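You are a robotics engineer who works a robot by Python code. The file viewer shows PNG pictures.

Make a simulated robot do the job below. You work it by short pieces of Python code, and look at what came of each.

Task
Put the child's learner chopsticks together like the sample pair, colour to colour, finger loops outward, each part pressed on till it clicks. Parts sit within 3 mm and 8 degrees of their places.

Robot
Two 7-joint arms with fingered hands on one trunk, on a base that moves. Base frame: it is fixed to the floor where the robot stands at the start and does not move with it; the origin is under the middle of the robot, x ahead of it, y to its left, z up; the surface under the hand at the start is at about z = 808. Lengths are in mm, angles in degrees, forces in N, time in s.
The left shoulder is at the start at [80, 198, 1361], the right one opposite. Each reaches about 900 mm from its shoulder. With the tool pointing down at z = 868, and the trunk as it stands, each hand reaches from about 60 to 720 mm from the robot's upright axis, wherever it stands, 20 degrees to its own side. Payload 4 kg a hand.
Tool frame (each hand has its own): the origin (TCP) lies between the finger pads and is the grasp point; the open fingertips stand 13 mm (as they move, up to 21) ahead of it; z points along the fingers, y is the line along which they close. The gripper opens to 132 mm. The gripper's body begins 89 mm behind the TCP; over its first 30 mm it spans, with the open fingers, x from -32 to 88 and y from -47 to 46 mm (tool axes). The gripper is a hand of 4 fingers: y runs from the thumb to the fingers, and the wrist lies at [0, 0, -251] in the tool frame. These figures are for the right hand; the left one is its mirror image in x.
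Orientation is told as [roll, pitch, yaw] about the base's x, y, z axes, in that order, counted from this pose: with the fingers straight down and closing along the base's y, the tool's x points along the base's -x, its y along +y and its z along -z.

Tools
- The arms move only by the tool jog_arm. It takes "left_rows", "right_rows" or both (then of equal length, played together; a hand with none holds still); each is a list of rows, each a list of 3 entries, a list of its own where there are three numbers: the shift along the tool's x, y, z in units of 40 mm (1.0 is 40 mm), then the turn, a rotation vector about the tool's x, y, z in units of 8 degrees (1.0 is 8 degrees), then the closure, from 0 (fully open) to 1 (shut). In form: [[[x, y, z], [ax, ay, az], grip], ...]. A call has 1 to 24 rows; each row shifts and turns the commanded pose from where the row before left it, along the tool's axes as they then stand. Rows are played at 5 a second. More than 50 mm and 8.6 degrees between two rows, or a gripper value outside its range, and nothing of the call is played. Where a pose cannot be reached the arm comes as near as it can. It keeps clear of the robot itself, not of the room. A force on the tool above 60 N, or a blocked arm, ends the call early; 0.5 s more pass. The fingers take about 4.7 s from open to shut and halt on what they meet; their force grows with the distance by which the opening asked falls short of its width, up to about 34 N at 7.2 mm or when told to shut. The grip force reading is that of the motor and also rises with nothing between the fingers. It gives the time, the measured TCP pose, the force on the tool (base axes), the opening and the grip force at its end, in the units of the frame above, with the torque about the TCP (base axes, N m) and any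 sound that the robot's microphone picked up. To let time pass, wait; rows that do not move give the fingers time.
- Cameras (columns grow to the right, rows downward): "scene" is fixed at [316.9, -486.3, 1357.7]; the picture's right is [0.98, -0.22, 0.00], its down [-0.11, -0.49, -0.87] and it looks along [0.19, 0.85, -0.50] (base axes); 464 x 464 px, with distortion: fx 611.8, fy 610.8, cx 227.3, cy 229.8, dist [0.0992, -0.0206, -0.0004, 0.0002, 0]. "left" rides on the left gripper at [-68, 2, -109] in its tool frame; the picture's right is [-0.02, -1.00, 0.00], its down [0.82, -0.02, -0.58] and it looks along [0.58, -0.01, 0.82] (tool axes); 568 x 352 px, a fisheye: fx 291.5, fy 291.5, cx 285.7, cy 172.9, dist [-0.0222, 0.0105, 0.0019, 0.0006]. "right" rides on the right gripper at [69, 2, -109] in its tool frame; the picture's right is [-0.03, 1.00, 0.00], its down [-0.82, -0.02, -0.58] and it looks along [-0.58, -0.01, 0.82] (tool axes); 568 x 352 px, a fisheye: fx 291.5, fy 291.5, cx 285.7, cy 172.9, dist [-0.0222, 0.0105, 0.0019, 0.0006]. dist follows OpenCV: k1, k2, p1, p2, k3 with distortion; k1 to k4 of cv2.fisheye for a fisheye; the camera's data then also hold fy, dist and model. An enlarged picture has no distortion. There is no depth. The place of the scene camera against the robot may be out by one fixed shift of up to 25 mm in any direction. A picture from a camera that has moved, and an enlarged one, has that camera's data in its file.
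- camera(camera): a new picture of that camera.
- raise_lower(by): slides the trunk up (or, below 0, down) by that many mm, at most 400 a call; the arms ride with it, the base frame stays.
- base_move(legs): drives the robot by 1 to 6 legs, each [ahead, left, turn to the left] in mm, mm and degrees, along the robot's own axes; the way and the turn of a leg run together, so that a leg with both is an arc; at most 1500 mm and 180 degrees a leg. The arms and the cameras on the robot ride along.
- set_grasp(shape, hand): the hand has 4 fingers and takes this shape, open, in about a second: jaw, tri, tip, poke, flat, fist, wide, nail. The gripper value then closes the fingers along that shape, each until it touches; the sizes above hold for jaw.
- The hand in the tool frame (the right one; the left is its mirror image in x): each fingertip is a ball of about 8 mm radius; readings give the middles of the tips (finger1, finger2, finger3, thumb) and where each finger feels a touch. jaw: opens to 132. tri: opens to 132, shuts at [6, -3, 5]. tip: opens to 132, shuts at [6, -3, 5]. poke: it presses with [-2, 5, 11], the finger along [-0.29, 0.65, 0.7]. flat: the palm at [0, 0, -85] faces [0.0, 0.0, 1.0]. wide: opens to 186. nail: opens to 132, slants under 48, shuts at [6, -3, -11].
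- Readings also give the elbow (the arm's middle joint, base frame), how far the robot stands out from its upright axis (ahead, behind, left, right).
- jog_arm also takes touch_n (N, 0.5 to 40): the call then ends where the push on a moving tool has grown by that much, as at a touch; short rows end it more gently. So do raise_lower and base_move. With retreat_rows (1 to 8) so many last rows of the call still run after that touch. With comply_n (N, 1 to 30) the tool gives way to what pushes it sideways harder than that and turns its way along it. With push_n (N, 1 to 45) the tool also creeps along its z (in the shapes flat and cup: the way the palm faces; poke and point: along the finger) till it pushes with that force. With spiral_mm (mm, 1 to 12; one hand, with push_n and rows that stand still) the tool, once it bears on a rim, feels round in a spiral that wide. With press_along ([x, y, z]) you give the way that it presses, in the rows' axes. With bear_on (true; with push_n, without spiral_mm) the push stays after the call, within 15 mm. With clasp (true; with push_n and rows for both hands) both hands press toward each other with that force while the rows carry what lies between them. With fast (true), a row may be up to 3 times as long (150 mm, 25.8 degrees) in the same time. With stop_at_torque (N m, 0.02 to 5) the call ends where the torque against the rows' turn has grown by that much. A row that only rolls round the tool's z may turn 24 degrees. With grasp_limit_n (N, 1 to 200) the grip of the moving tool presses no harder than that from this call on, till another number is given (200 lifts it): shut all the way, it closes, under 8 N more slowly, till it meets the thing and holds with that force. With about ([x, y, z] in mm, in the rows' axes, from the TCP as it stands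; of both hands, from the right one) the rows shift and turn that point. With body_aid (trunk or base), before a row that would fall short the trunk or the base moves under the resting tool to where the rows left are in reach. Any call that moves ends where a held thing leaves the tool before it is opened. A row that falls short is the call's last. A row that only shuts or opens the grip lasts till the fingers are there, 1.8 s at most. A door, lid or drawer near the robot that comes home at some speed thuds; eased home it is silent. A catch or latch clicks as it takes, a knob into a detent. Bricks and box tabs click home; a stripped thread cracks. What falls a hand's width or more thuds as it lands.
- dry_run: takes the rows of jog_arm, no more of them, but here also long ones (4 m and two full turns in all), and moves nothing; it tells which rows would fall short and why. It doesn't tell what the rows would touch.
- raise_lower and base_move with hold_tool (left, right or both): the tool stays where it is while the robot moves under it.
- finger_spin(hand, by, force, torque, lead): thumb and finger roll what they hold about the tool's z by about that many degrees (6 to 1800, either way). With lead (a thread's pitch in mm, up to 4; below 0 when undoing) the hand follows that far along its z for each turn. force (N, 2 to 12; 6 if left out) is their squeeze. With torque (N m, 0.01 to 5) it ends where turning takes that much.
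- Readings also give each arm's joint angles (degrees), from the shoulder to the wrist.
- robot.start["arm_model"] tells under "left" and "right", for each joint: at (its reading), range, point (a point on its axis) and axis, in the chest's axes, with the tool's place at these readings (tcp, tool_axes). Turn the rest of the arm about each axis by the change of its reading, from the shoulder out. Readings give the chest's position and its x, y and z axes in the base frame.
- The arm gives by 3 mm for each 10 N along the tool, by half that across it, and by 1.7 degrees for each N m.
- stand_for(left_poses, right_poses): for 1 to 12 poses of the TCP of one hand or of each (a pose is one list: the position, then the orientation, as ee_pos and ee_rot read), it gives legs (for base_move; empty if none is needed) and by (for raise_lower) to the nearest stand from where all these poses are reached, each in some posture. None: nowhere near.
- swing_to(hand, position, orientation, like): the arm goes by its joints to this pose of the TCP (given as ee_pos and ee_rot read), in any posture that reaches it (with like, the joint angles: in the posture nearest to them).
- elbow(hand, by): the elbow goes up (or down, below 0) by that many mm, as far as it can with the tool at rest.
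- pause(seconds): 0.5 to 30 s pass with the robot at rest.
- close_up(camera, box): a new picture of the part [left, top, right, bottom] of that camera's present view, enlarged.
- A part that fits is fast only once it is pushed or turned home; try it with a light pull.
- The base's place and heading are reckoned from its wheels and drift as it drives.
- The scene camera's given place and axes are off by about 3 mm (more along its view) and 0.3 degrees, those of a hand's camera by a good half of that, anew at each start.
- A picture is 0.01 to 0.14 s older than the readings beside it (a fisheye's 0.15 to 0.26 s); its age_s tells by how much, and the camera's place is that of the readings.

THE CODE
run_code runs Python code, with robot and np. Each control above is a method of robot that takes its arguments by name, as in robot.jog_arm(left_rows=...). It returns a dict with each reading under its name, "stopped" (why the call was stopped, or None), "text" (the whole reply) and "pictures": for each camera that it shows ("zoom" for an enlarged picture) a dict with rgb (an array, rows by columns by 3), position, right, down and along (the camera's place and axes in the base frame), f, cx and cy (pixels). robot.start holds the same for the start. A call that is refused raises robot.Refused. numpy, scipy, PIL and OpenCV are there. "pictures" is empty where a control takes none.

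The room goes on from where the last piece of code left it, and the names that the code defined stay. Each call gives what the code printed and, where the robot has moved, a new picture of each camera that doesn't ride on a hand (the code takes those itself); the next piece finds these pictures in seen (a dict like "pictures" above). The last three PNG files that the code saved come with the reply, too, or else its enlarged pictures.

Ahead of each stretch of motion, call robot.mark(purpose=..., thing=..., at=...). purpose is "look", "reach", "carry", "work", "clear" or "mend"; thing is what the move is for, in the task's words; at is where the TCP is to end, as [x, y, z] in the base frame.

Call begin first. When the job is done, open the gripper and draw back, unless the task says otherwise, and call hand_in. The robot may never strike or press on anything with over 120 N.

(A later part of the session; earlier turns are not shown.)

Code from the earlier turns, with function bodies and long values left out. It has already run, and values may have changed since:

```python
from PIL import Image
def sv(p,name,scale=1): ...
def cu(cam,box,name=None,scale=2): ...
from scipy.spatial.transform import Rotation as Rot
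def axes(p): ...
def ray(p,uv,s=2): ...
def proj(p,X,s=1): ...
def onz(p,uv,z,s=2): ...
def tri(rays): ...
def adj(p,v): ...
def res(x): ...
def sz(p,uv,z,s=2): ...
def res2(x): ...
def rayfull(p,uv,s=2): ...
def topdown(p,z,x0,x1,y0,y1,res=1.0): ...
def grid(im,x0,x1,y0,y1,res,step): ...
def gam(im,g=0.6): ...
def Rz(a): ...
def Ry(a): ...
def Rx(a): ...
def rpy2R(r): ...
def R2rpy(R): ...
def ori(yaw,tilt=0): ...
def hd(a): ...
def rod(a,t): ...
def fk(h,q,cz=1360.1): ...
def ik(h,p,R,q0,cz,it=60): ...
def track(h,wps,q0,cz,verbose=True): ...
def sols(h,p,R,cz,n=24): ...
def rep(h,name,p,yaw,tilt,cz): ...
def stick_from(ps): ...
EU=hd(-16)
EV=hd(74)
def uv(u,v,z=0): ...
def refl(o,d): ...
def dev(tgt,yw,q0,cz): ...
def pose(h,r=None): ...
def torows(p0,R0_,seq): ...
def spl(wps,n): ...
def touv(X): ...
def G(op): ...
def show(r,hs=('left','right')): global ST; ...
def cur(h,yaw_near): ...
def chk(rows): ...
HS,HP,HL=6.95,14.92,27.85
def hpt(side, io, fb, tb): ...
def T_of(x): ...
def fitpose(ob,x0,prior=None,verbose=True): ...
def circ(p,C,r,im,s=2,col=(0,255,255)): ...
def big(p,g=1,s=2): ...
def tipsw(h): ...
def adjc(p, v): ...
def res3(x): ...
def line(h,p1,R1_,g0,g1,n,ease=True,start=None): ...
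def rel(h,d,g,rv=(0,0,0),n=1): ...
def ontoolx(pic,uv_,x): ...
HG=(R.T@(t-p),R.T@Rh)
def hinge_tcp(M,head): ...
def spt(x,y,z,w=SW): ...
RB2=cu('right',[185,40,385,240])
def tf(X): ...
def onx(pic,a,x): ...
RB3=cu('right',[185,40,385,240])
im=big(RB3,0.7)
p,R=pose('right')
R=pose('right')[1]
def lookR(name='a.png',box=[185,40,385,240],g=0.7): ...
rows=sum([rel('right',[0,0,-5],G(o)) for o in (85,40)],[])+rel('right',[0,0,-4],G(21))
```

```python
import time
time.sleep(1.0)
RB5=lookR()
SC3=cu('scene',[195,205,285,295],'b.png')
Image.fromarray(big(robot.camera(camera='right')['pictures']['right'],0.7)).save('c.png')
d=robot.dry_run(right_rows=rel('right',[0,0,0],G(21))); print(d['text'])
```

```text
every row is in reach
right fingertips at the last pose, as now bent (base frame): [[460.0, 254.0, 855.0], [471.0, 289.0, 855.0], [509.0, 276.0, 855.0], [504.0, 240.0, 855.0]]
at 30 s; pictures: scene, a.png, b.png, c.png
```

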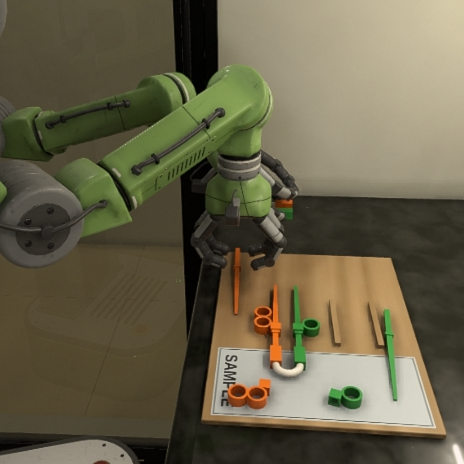

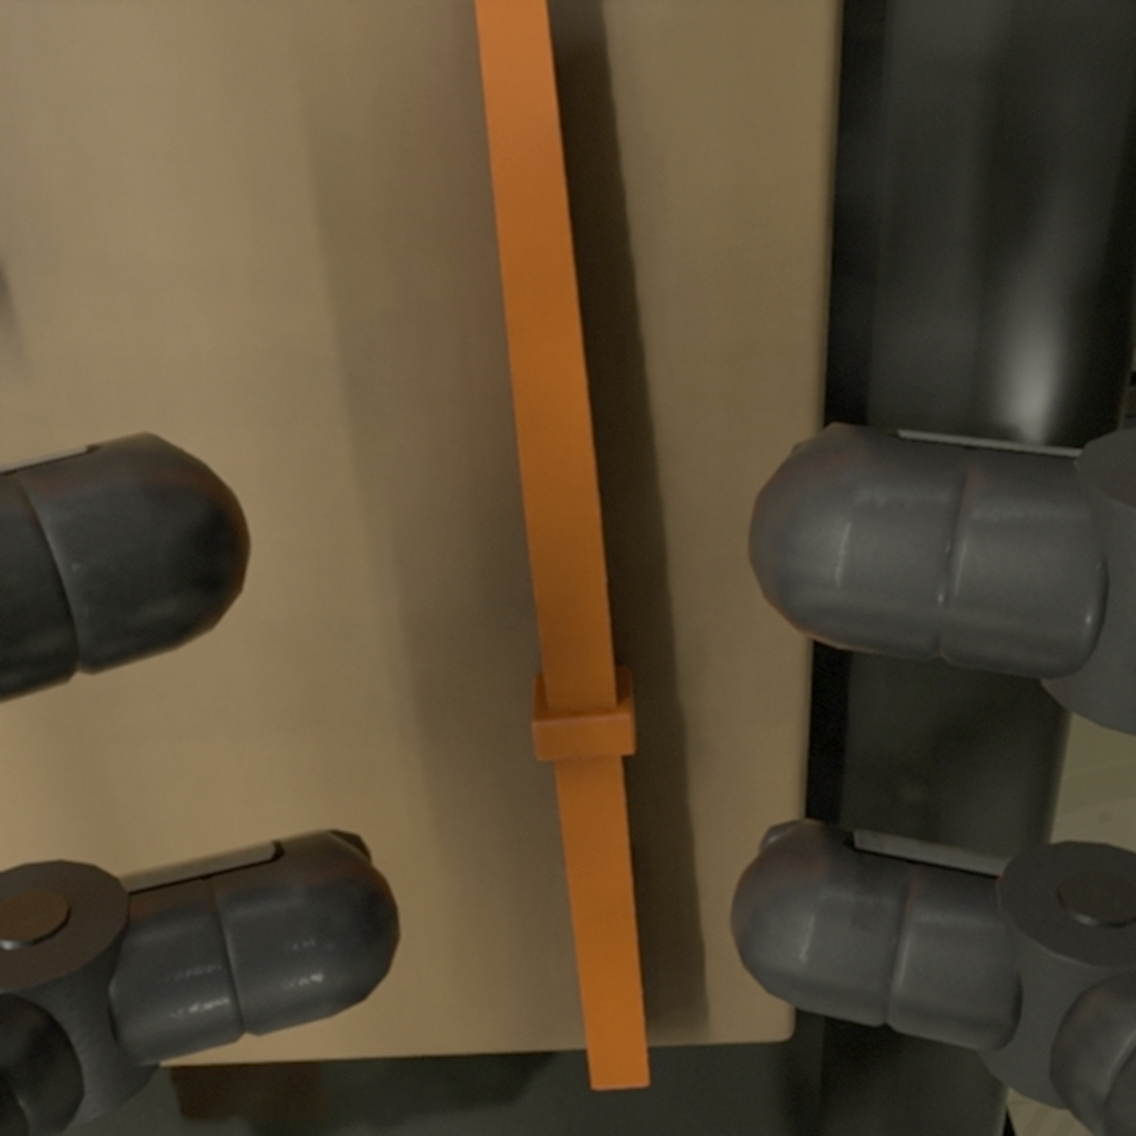

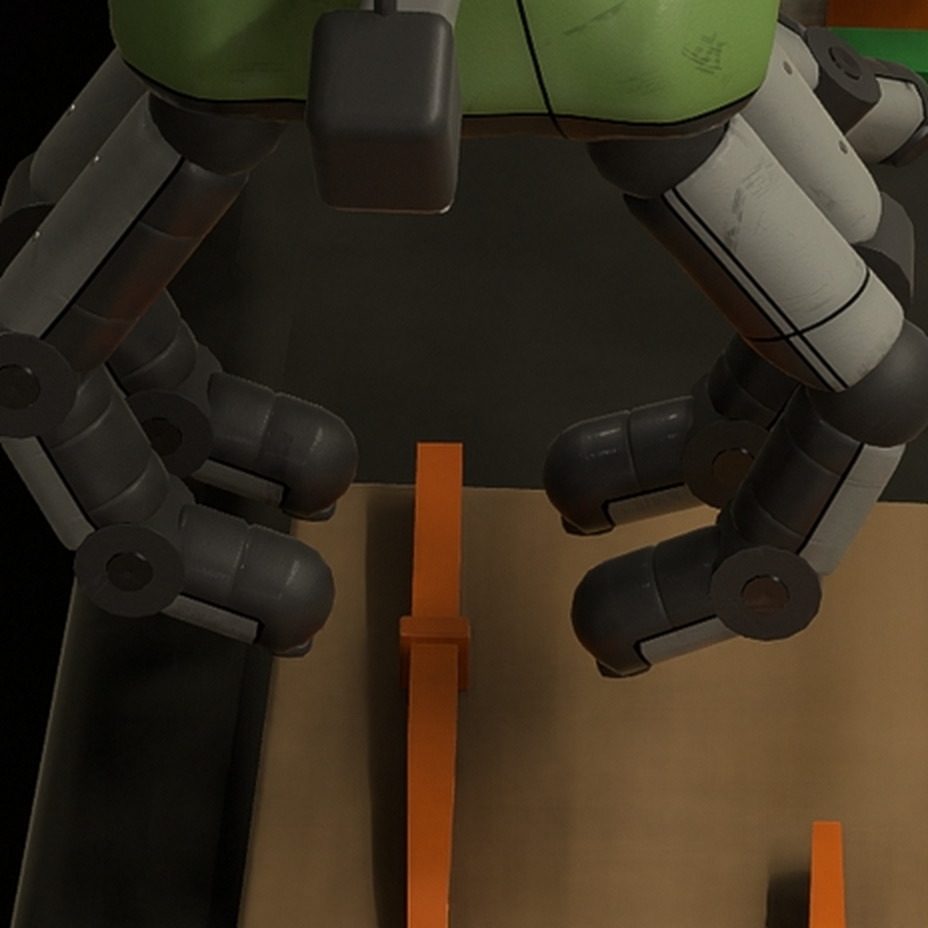

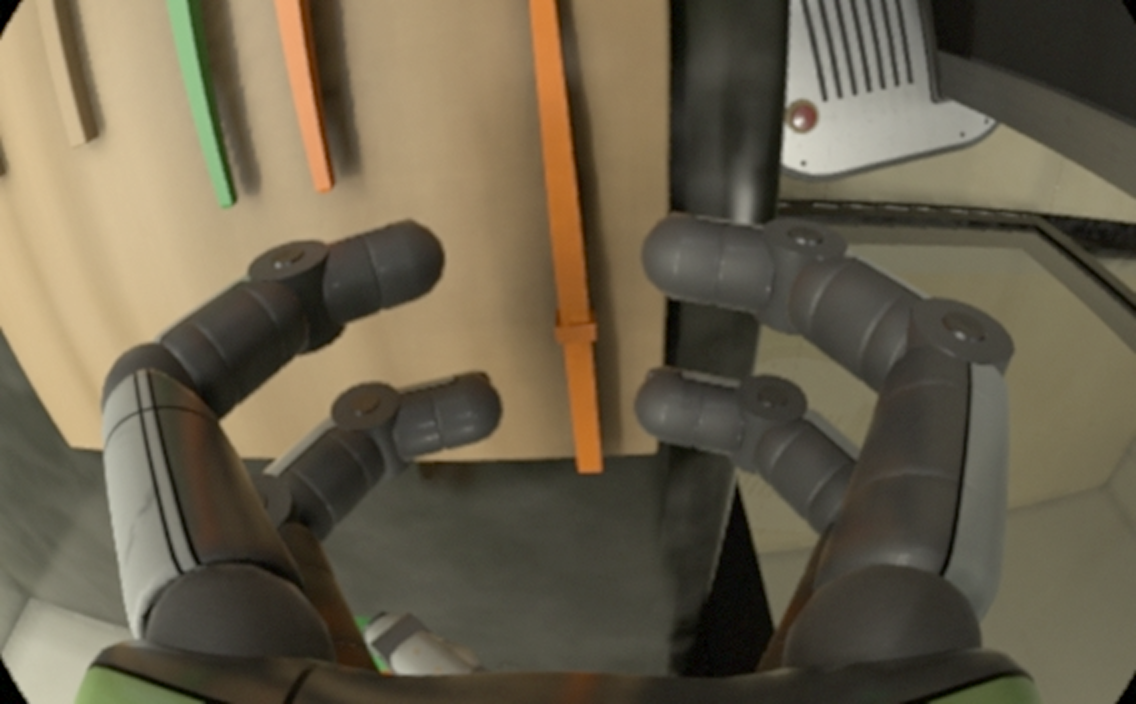

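```python
CT={'right':(np.array([68.2,2.9,-109.2]),Rot.from_matrix([[-0.026,-0.8154,-0.5784],[0.9997,-0.0218,-0.0142],[-0.0011,-0.5785,0.8157]]).as_matrix())}
def intool(pic,h='right'):
    q=dict(pic); q['position']=CT[h][0]; q['right'],q['down'],q['along']=CT[h][1].T; return q
T5=intool(RB5); zt=844.8
b_=onz(T5,(620,1088),zt-827.0); c_=(onz(T5,(585,757),zt-826.9)+onz(T5,(583,713),zt-826.9))/2; e_=onz(T5,(510,0),zt-823.2)
print(b_,c_,e_); ang=np.degrees(np.arctan2(e_[1]-b_[1],e_[0]-b_[0])); print(ang)
def trow(d,g,rv=(0,0,0),n=1): return [[[float(v)/40/n for v in d],[float(v)/8/n for v in rv],float(g)] for i in range(n)]
dx=c_[0]+18; dy=c_[1]+18*np.tan(np.radians(ang)); print(dx,dy)
rows=trow([dx,dy,22],G(21),[0,0,ang],n=4)+trow([0,0,12],G(21),n=7)
show(robot.jog_arm(right_rows=rows,touch_n=3),['right'])
RB6=lookR()
SC3=cu('scene',[200,230,275,305],'b.png')
```

```text
[-71.81   5.43  17.8 ] [-17.92   2.03  17.9 ] [50.77 -2.4  21.6 ]
-3.653238466469273
0.07639142010428657 0.8780172988929582
t 32.5 stopped stopped in row 11 (right hand): the force on the tool changed by as much as was asked; the commanded pose now lies on the row's line, as far along as the tool got chest [87.4, 307.1, 1259.7]
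  right [483.8, 264.9, 812.9] [-0.2, 0.2, 75.7] F [-0.6, -1.2, 1.3] T [0.0, -0.03, -0.03] op 20.4 gf 0.0
    tips [[18.3, 18.1, -11.4], [-17.8, 18.2, -10.7], [-17.3, -17.7, -10.9], [17.5, -17.8, -10.7]] q [-26.6, -32.2, 74.3, 63.9, 129.8, 134.4, -9.4]
  * left_touch [[-17.6, 22.3, 5.4], None, None, [-17.9, -22.2, 4.8]]
  * right_touch [None, [-17.1, 17.8, -3.1], [-17.3, -17.6, -3.7], [18.2, -18.8, -2.4]]
  * right joints allow a turn about the tool's z of [200.0, -170.0]
  * stopped in row 11 (right hand) the force on the tool changed by as much as was asked; the commanded pose now lies on the row's line, as far along as the tool got
at 32 s; pictures: scene, a.png, b.png
```

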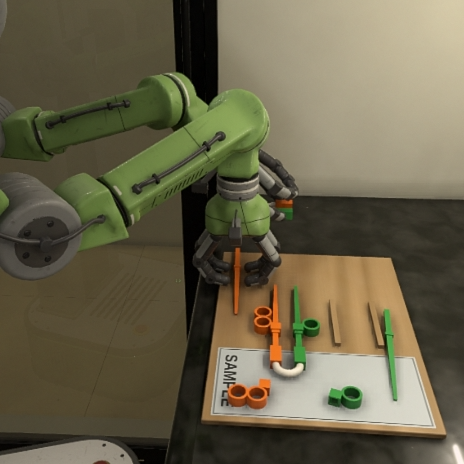

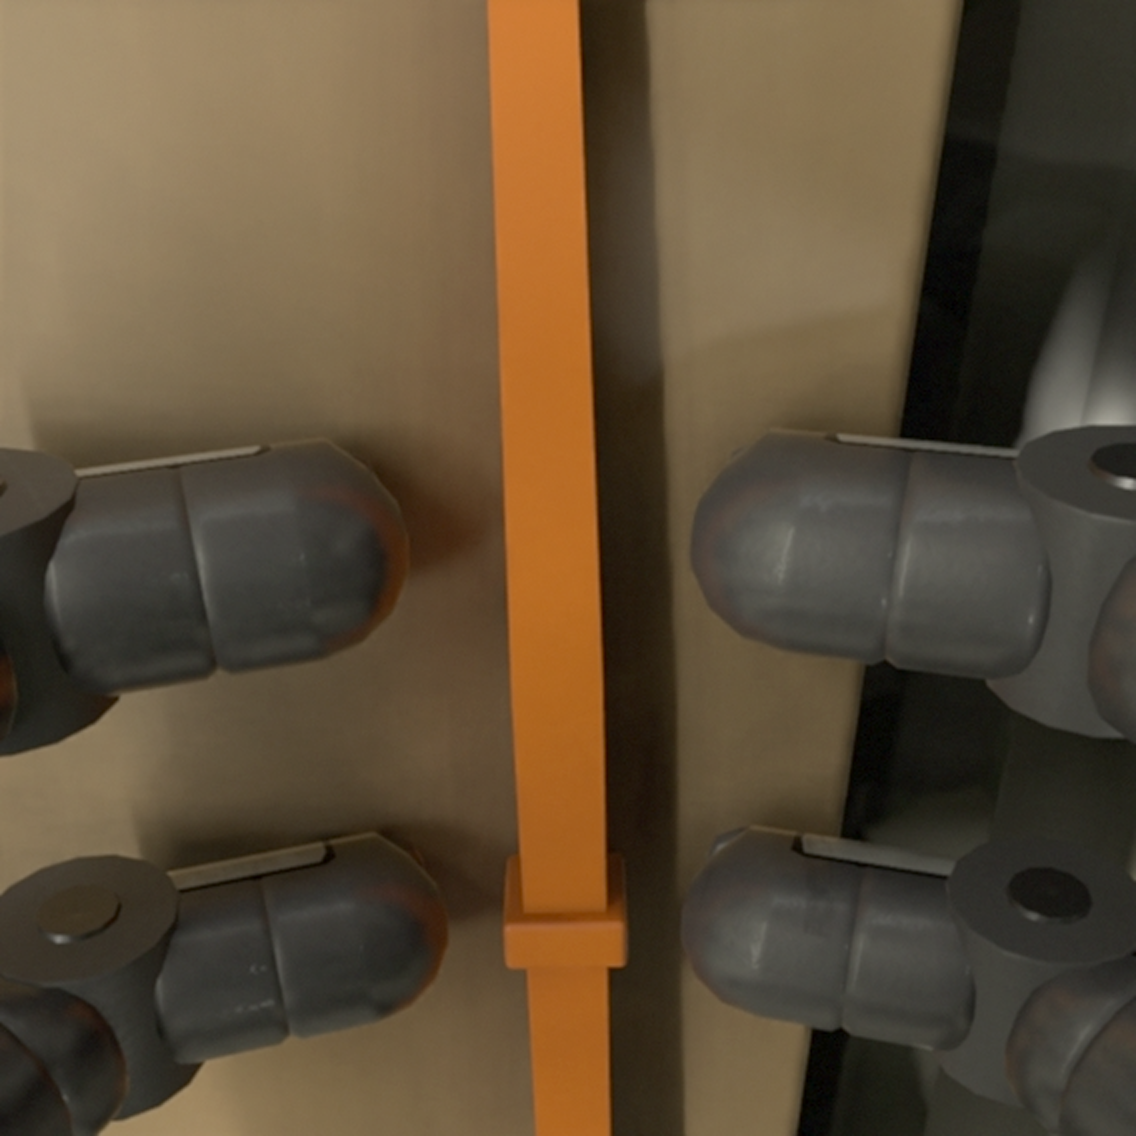

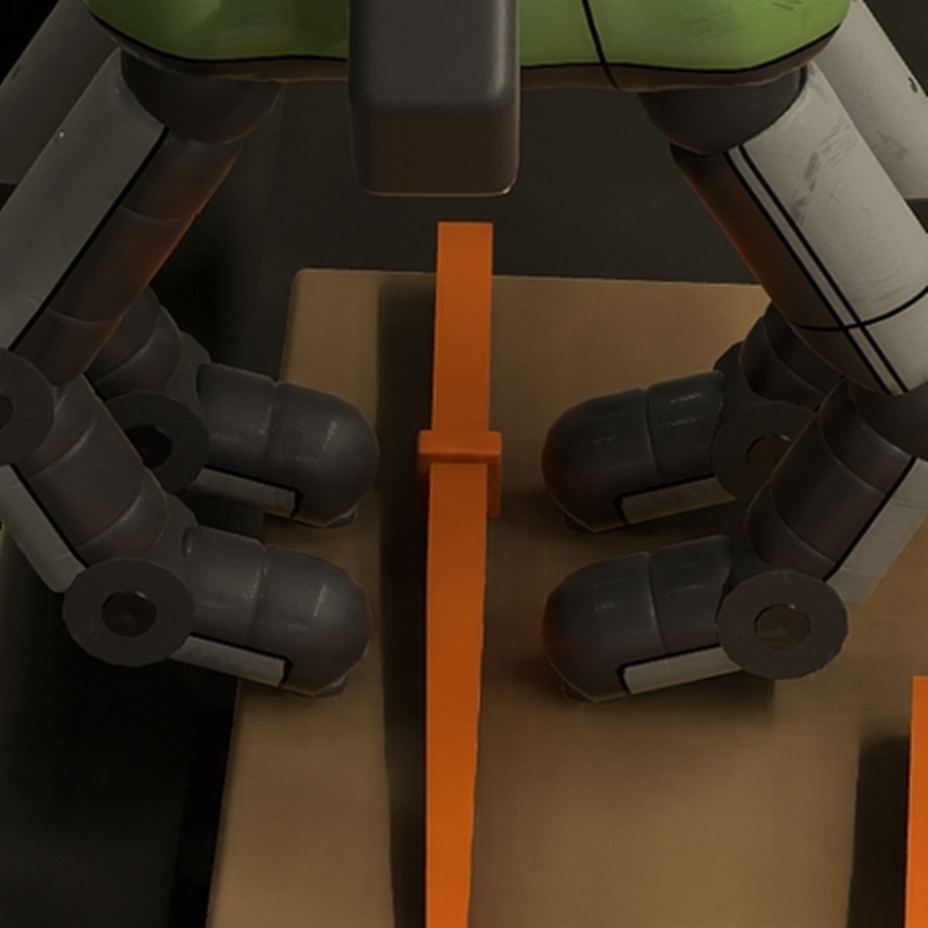

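```python
show(robot.jog_arm(right_rows=trow([0,0,0],1.0),grasp_limit_n=10,push_n=3),['right'])
RB7=lookR()
SC3=cu('scene',[200,230,275,305],'b.png')
```

```text
t 33.9 stopped None chest [87.5, 307.1, 1259.7]
  right [483.9, 264.5, 812.6] [-0.2, 0.2, 75.7] F [0.7, -0.4, 1.2] T [0.02, 0.01, -0.02] op 6.1 gf 9.5
    tips [[18.4, 7.8, -11.5], [-17.7, 11.0, -11.2], [-18.0, -11.0, -10.9], [17.3, -10.2, -12.2]] q [-26.5, -32.3, 74.2, 64.0, 129.8, 134.4, -9.5]
  * left_touch [[-18.5, 21.8, 5.2], None, None, [-18.9, -21.8, 4.0]]
  * right_touch [[18.1, 2.2, -11.1], [-18.4, 6.7, -8.5], [-18.7, -6.3, -9.6], [18.2, -3.6, -12.0]]
  * right joints allow a turn about the tool's z of [200.0, -170.0]
at 34 s; pictures: scene, a.png, b.png
```

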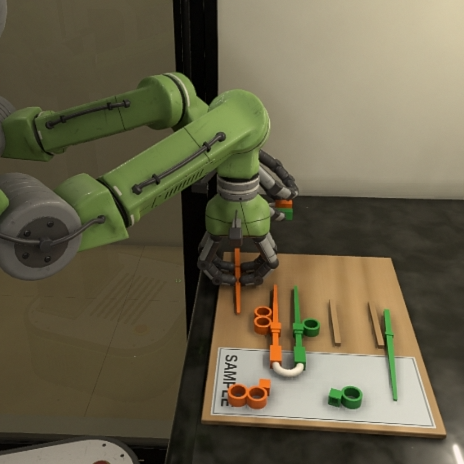

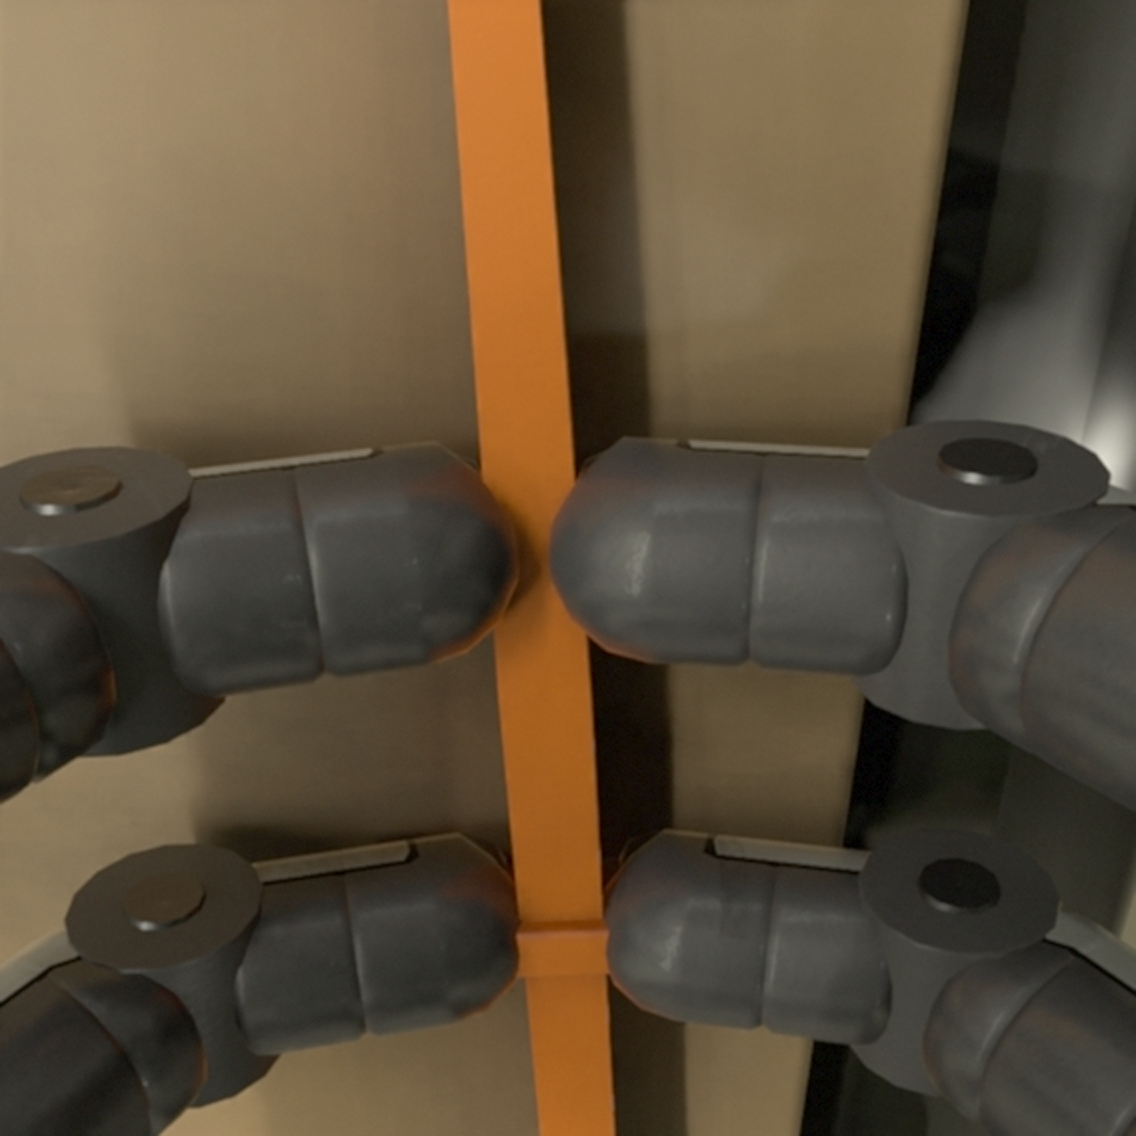

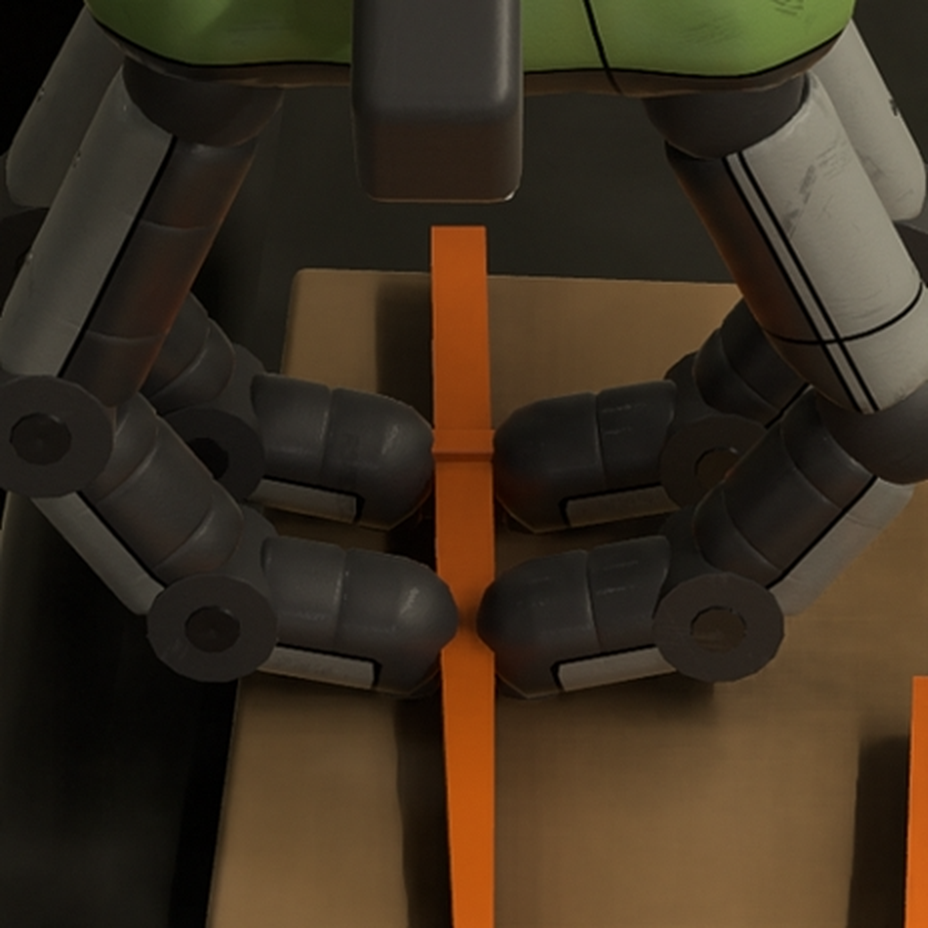

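```python
M=uv(112,320,823.3)
preB=M+HP*EV+(25+70.4)*EU+[0,0,-8]
robot.mark(purpose='carry',thing='orange stick',at=[float(v) for v in preB])
show(robot.jog_arm(right_rows=rel('right',[0,0,32],1.0,n=4)),['right'])
RB8=lookR(box=[175,40,395,260])
SC3=cu('scene',[195,215,285,305],'b.png')
```

```text
t 35.1 stopped None chest [87.5, 307.2, 1259.7]
  right [484.6, 265.6, 844.7] [-0.2, 0.2, 75.7] F [0.1, -0.7, -0.3] T [-0.01, -0.03, 0.02] op 6.0 gf 9.8
    tips [[18.4, 7.8, -11.5], [-17.7, 11.0, -11.2], [-18.0, -11.0, -10.9], [17.3, -10.2, -12.2]] q [-26.6, -34.0, 80.7, 62.6, 125.3, 140.7, -13.9]
  * left_touch [[-18.6, 22.0, 4.7], None, None, [-18.4, -21.8, 5.2]]
  * right_touch [[18.0, 1.9, -11.4], [-18.9, 5.4, -9.5], [-18.0, -4.9, -9.6], [17.9, -3.7, -11.8]]
  * right joints allow a turn about the tool's z of [200.0, -160.0]
at 35 s; pictures: scene, a.png, b.png
```

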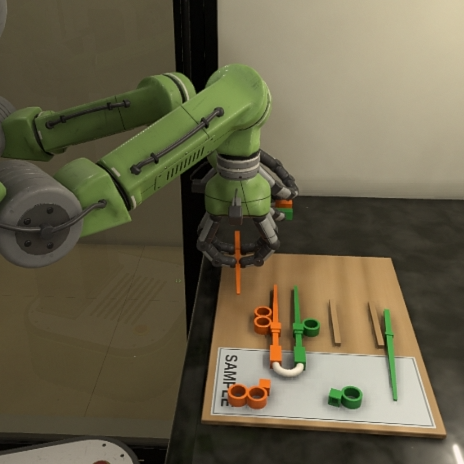

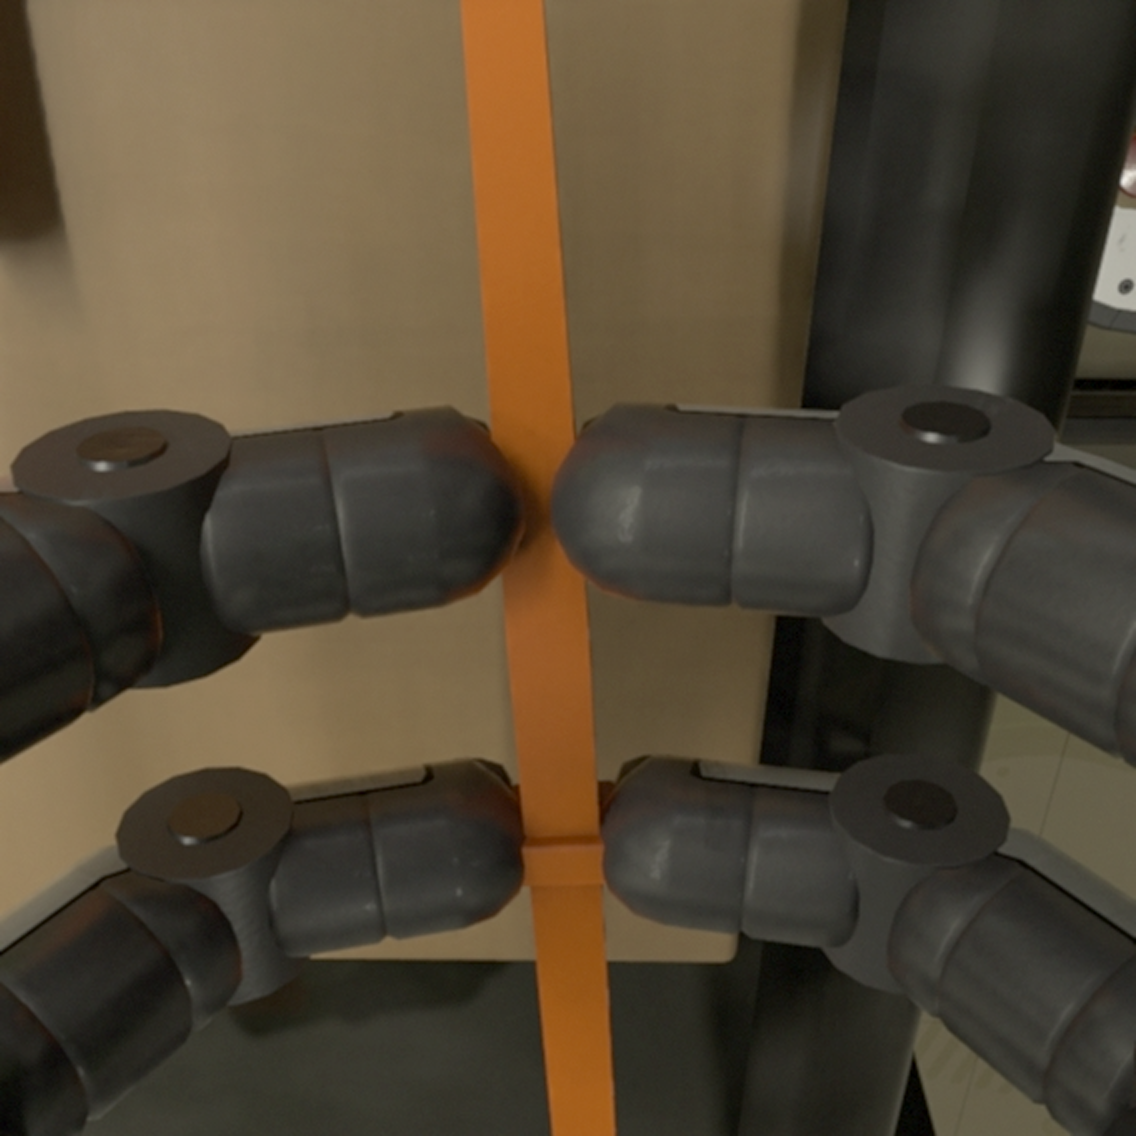

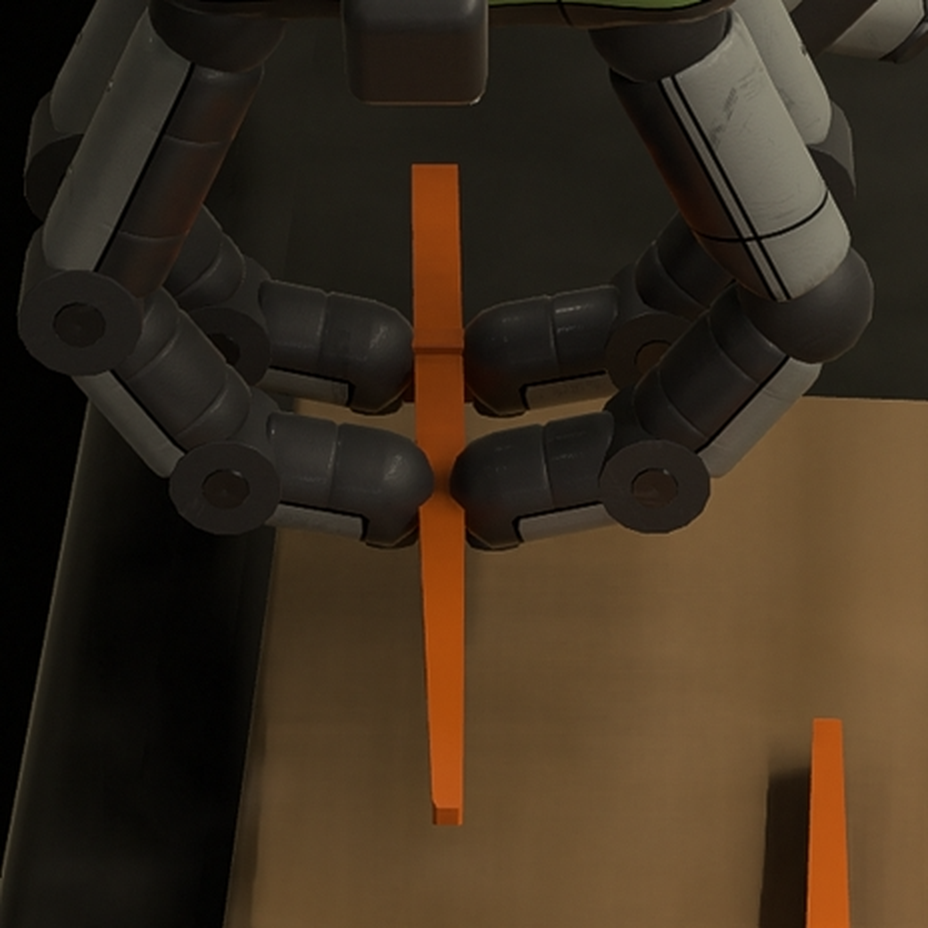

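```python
T8=intool(RB8); a_=onz(T8,(502,0),-10.0); b_=onz(T8,(582,1136),-12.6); sy=np.degrees(np.arctan2(a_[1]-b_[1],a_[0]-b_[0])); print(a_,b_,sy)
def finger(x,sg,pts): return [(np.array([x,sg*a[0],a[1]]),np.array([x,sg*b[0],b[1]]),r) for a,b,r in zip(pts[:-1],pts[1:],(8.5,9.5,11))]
FP={'shut':[(5.7,-1.4),(24.6,-12.8),(40.4,-40.5),(32,-88)],'hinge':[(27.3,5),(37,-16),(46,-47),(32,-88)],'nail':[(10,-11),(32,-17),(52,-45),(32,-88)],'jaw24':[(20,5),(32,-14),(46,-44),(32,-88)],'jaw7':[(10,4),(25,-13),(45,-42),(32,-88)]}
def handcaps(h,p,R,near,far):
    s=1 if h=='right' else -1; C=[]
    for x_,k in ((18*s,near),(-18*s,far)):
        for sg in (1,-1): C+=finger(x_,sg,FP[k])
    A=np.array
    C+=[(A([0,-18,-112.]),A([0,18,-112.]),33),(A([0,0,-130.]),A([0,0,-200.]),36),(A([0,0,-230.]),A([0,0,-260.]),55),(A([30*s,0,-122.]),A([76*s,0,-120.]),16),(A([-32*s,-12,-122.]),A([-32*s,12,-122.]),18)]
    return [(p+R@a,p+R@b,r) for a,b,r in C]
def clear(C1,C2):
    t=np.linspace(0,1,9)[:,None]
    P1=np.concatenate([a+(b-a)*t for a,b,r in C1]); r1=np.repeat([c[2] for c in C1],9)
    P2=np.concatenate([a+(b-a)*t for a,b,r in C2]); r2=np.repeat([c[2] for c in C2],9)
    D=np.linalg.norm(P1[:,None]-P2[None],axis=2)-r1[:,None]-r2[None]; i,j=np.unravel_index(D.argmin(),D.shape); return round(float(D.min()),1),int(i//9),int(j//9)
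yB=164+sy
c=cur('right',75)
seqB=spl([c+[1],[*uv(110,280,852),115,-1,1],[*uv(200,315,842),158,-1.9,1],[*(preB+[0,0,3]),yB,-1.9,1]],14)
seqB+= [seqB[-1]]*4
tW,RW=hinge_tcp(M,-16); tW[2]=845.5
c=cur('left',164)
seqA=[(*pose('left'),1)]*10+spl([c+[1],[*(tW+22*EV+[0,0,22]),164,-50,1],[*tW,164,-50,1]],8)
print([clear(handcaps('left',a[0],a[1],'hinge','shut')+[(a[0]+a[1]@(HG[0]+[0,-15,0]),a[0]+a[1]@(HG[0]+[0,15,0]),9)],handcaps('right',b[0],b[1],'nail','nail')+[(b[0]+b[1]@[-70,0,-9],b[0],5)])[0] for a,b in zip(seqA,seqB)])
print('at seat',clear(handcaps('left',tW-[0,0,3],RW,'hinge','shut'),handcaps('right',preB-47*EU,seqB[-1][1],'nail','nail')))
rB=torows(*pose('right'),seqB); rA=torows(*pose('left'),seqA); chk(rB); chk(rA)
print(robot.dry_run(left_rows=rA,right_rows=rB)['text'])
print(robot.dry_run(left_rows=rA+trow([0,0,0],1,n=3),right_rows=rB+trow([-52,0,3],1,n=3))['text'])
```

```text
[ 55.44  -2.03 -10.  ] [-63.86   0.76 -12.6 ] -1.3398233205004704
[38.5, 39.2, 39.3, 39.9, 41.0, 42.1, 43.1, 45.1, 48.8, 54.0, 44.7, 37.2, 32.4, 29.9, 24.2, 20.2, 14.8, 11.3]
at seat (17.8, 7, 8)
n 18 max step 31.8 mm 6.7 deg
n 18 max step 16.2 mm 0.2 deg
every row is in reach
left fingertips at the last pose, as now bent (base frame): [[552.0, 248.0, 829.0], [575.0, 263.0, 861.0], [578.0, 274.0, 861.0], [566.0, 300.0, 828.0]]
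right fingertips at the last pose, as now bent (base frame): [[686.0, 247.0, 830.0], [651.0, 255.0, 828.0], [658.0, 276.0, 828.0], [692.0, 265.0, 830.0]]
every row is in reach
left fingertips at the last pose, as now bent (base frame): [[552.0, 248.0, 829.0], [575.0, 263.0, 861.0], [578.0, 274.0, 861.0], [566.0, 300.0, 828.0]]
right fingertips at the last pose, as now bent (base frame): [[637.0, 263.0, 826.0], [602.0, 270.0, 823.0], [608.0, 291.0, 823.0], [642.0, 280.0, 826.0]]
at 35 s; pictures: scene
```

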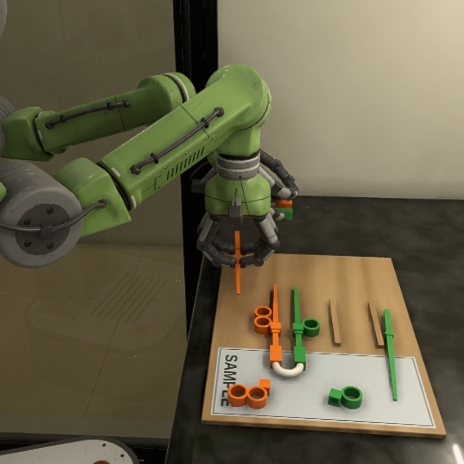

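```python
show(robot.jog_arm(left_rows=rA,right_rows=rB))
robot.mark(purpose='carry',thing='hinge of the chopsticks',at=[float(tW[0]),float(tW[1]),842.0])
show(robot.jog_arm(left_rows=rel('left',[0,0,-6],1,n=5),touch_n=2.5),['left'])
LD=cu('left',[235,60,375,200]); Image.fromarray(big(LD,0.7)).save('a.png')
RD=lookR('b.png',[205,185,325,305])
SD=cu('scene',[275,235,345,305]); Image.fromarray(big(SD,0.7)).save('c.png')
```

```text
t 39.2 stopped None chest [88.9, 307.3, 1257.6]
  left [566.5, 272.3, 846.0] [-0.3, 50.0, 163.9] F [0.0, 0.0, 0.2] T [0.0, 0.0, -0.01] op 31.6 gf 14.8
    tips [[-17.5, 27.3, 5.8], [18.1, 5.6, -1.2], [18.0, -5.8, -1.7], [-18.3, -26.5, 5.4]] q [-40.2, -40.8, 56.9, 85.9, -4.3, -66.6, -42.8]
  right [673.1, 258.7, 817.9] [0.0, 1.5, 162.7] F [-0.5, -0.1, 0.1] T [0.02, 0.0, -0.01] op 4.7 gf 9.7
    tips [[17.9, 8.4, -10.2], [-17.7, 11.0, -11.2], [-18.0, -11.0, -10.9], [18.6, -10.1, -10.6]] q [-17.2, 14.4, 58.3, 22.3, 141.2, 114.7, -93.8]
  * left_touch [[-17.1, 21.3, 4.6], None, None, [-17.9, -22.7, 4.6]]
  * right_touch [[18.1, 2.6, -9.5], [-18.0, 5.3, -9.0], [-18.5, -4.4, -9.5], [18.3, -3.8, -11.1]]
  * left joints allow a turn about the tool's z of [130.0, -210.0]
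  * right joints allow a turn about the tool's z of [280.0, -80.0]
t 40.8 stopped stopped in row 5 (left hand): the force on the tool changed by as much as was asked; the commanded pose now lies on the row's line, as far along as the tool got chest [89.0, 307.4, 1257.6]
  left [567.0, 273.5, 842.9] [-0.2, 49.8, 163.9] F [1.0, 0.2, 0.2] T [0.01, 0.0, 0.0] op 31.3 gf 23.7
    tips [[-17.5, 27.3, 5.8], [18.0, 4.8, -1.4], [18.2, -6.0, -1.7], [-18.5, -25.8, 5.1]] q [-40.1, -40.8, 56.7, 85.7, -4.4, -66.2, -42.9]
  * left_touch [[-17.5, 21.6, 5.1], None, None, [-18.9, -21.4, 5.2]]
  * right_touch [[17.7, 2.4, -10.9], [-18.8, 4.6, -8.6], [-18.2, -5.0, -10.8], [18.4, -3.9, -11.0]]
  * left joints allow a turn about the tool's z of [130.0, -210.0]
  * stopped in row 5 (left hand) the force on the tool changed by as much as was asked; the commanded pose now lies on the row's line, as far along as the tool got
at 41 s; pictures: scene, a.png, b.png, c.png
```

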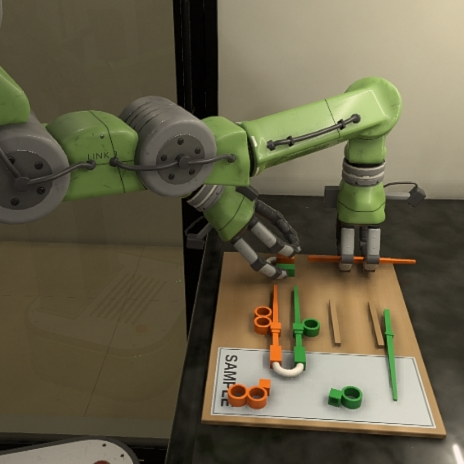

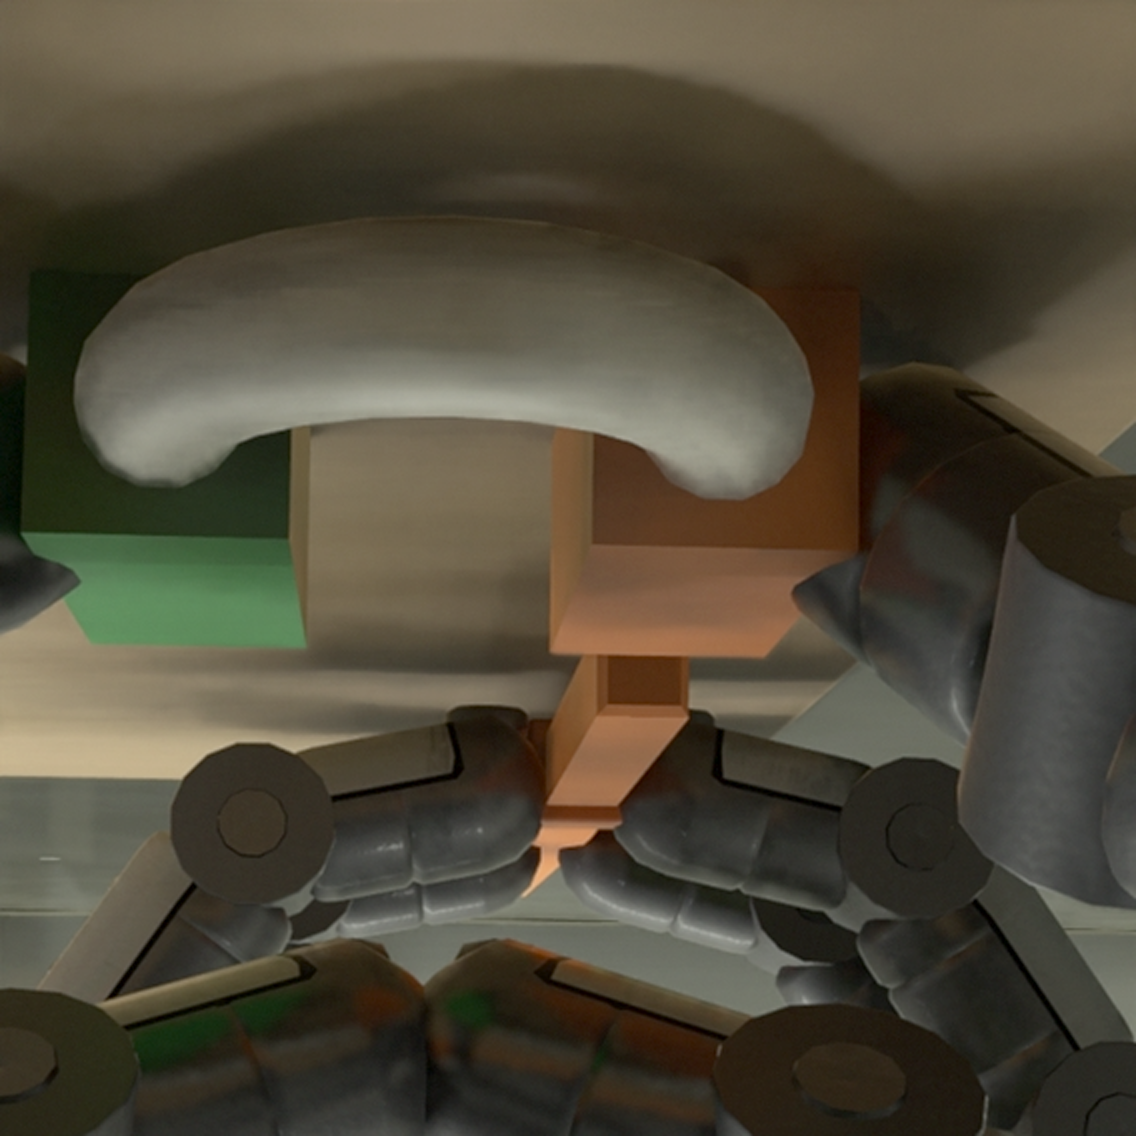

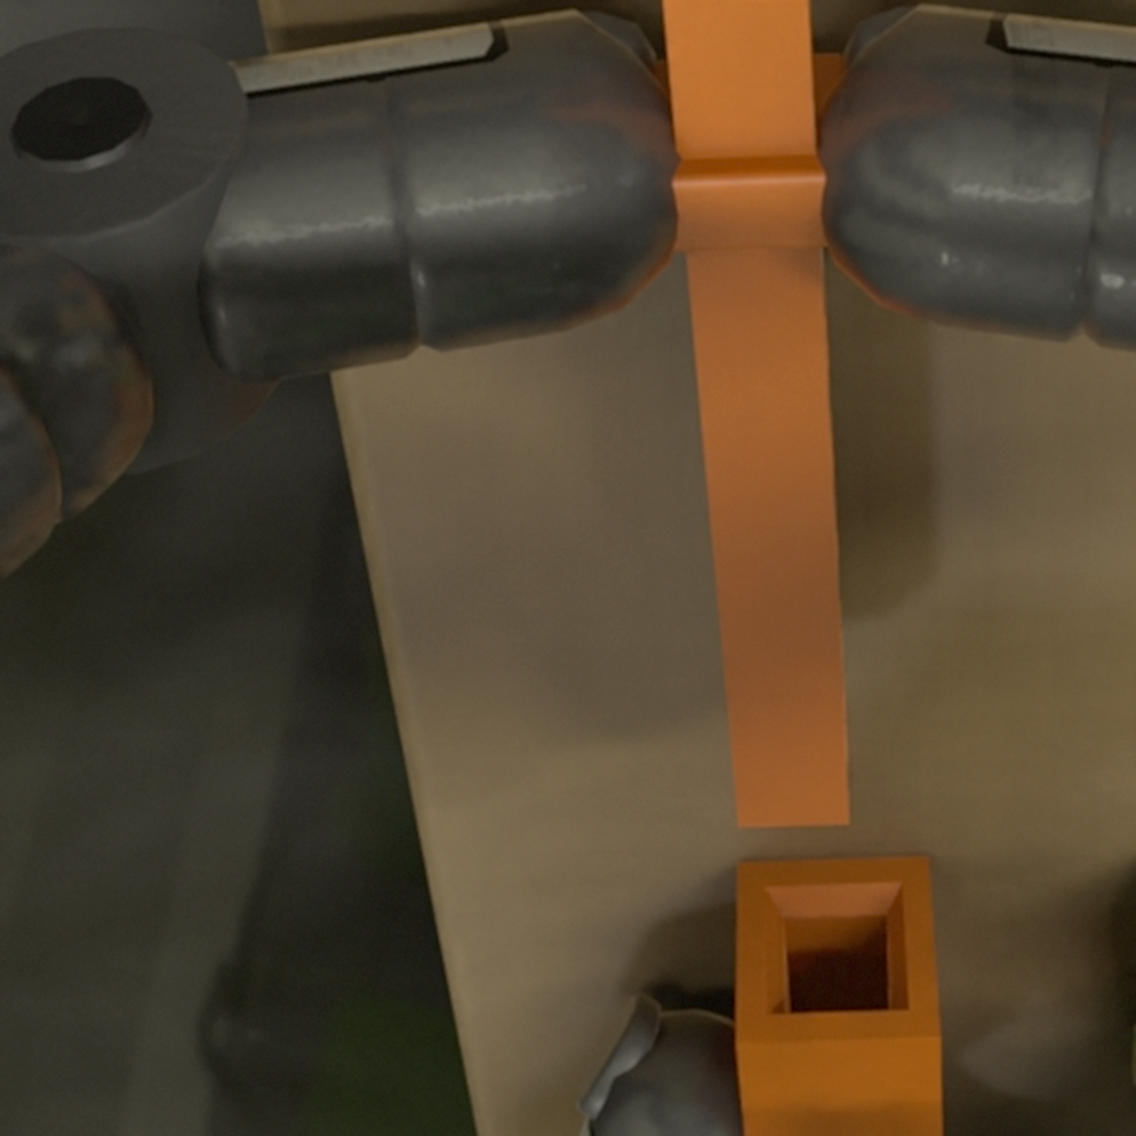

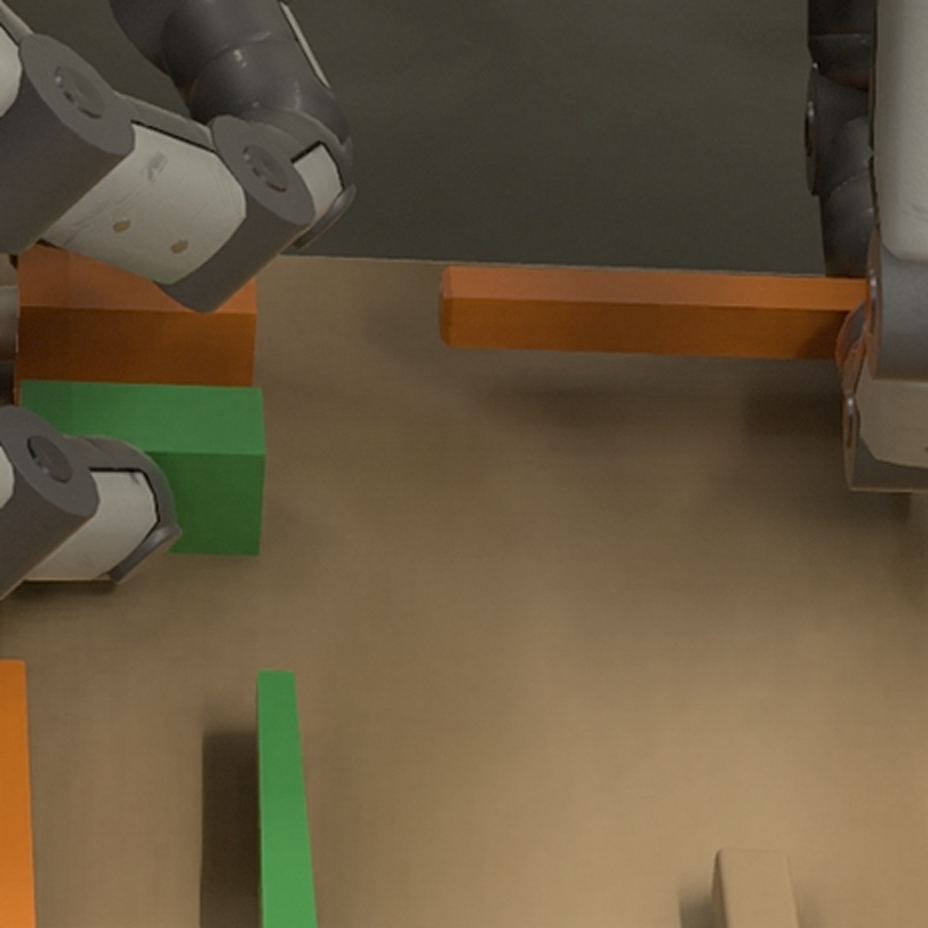

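```python
LD2=cu('left',[285,120,345,180]); Image.fromarray(big(LD2,0.7)).save('a.png')
RD2=lookR('b.png',[270,255,350,335])
SD2=cu('scene',[360,230,425,295]); Image.fromarray(big(SD2,0.7)).save('c.png')
```

```text
at 41 s; pictures: a.png, b.png, c.png
```

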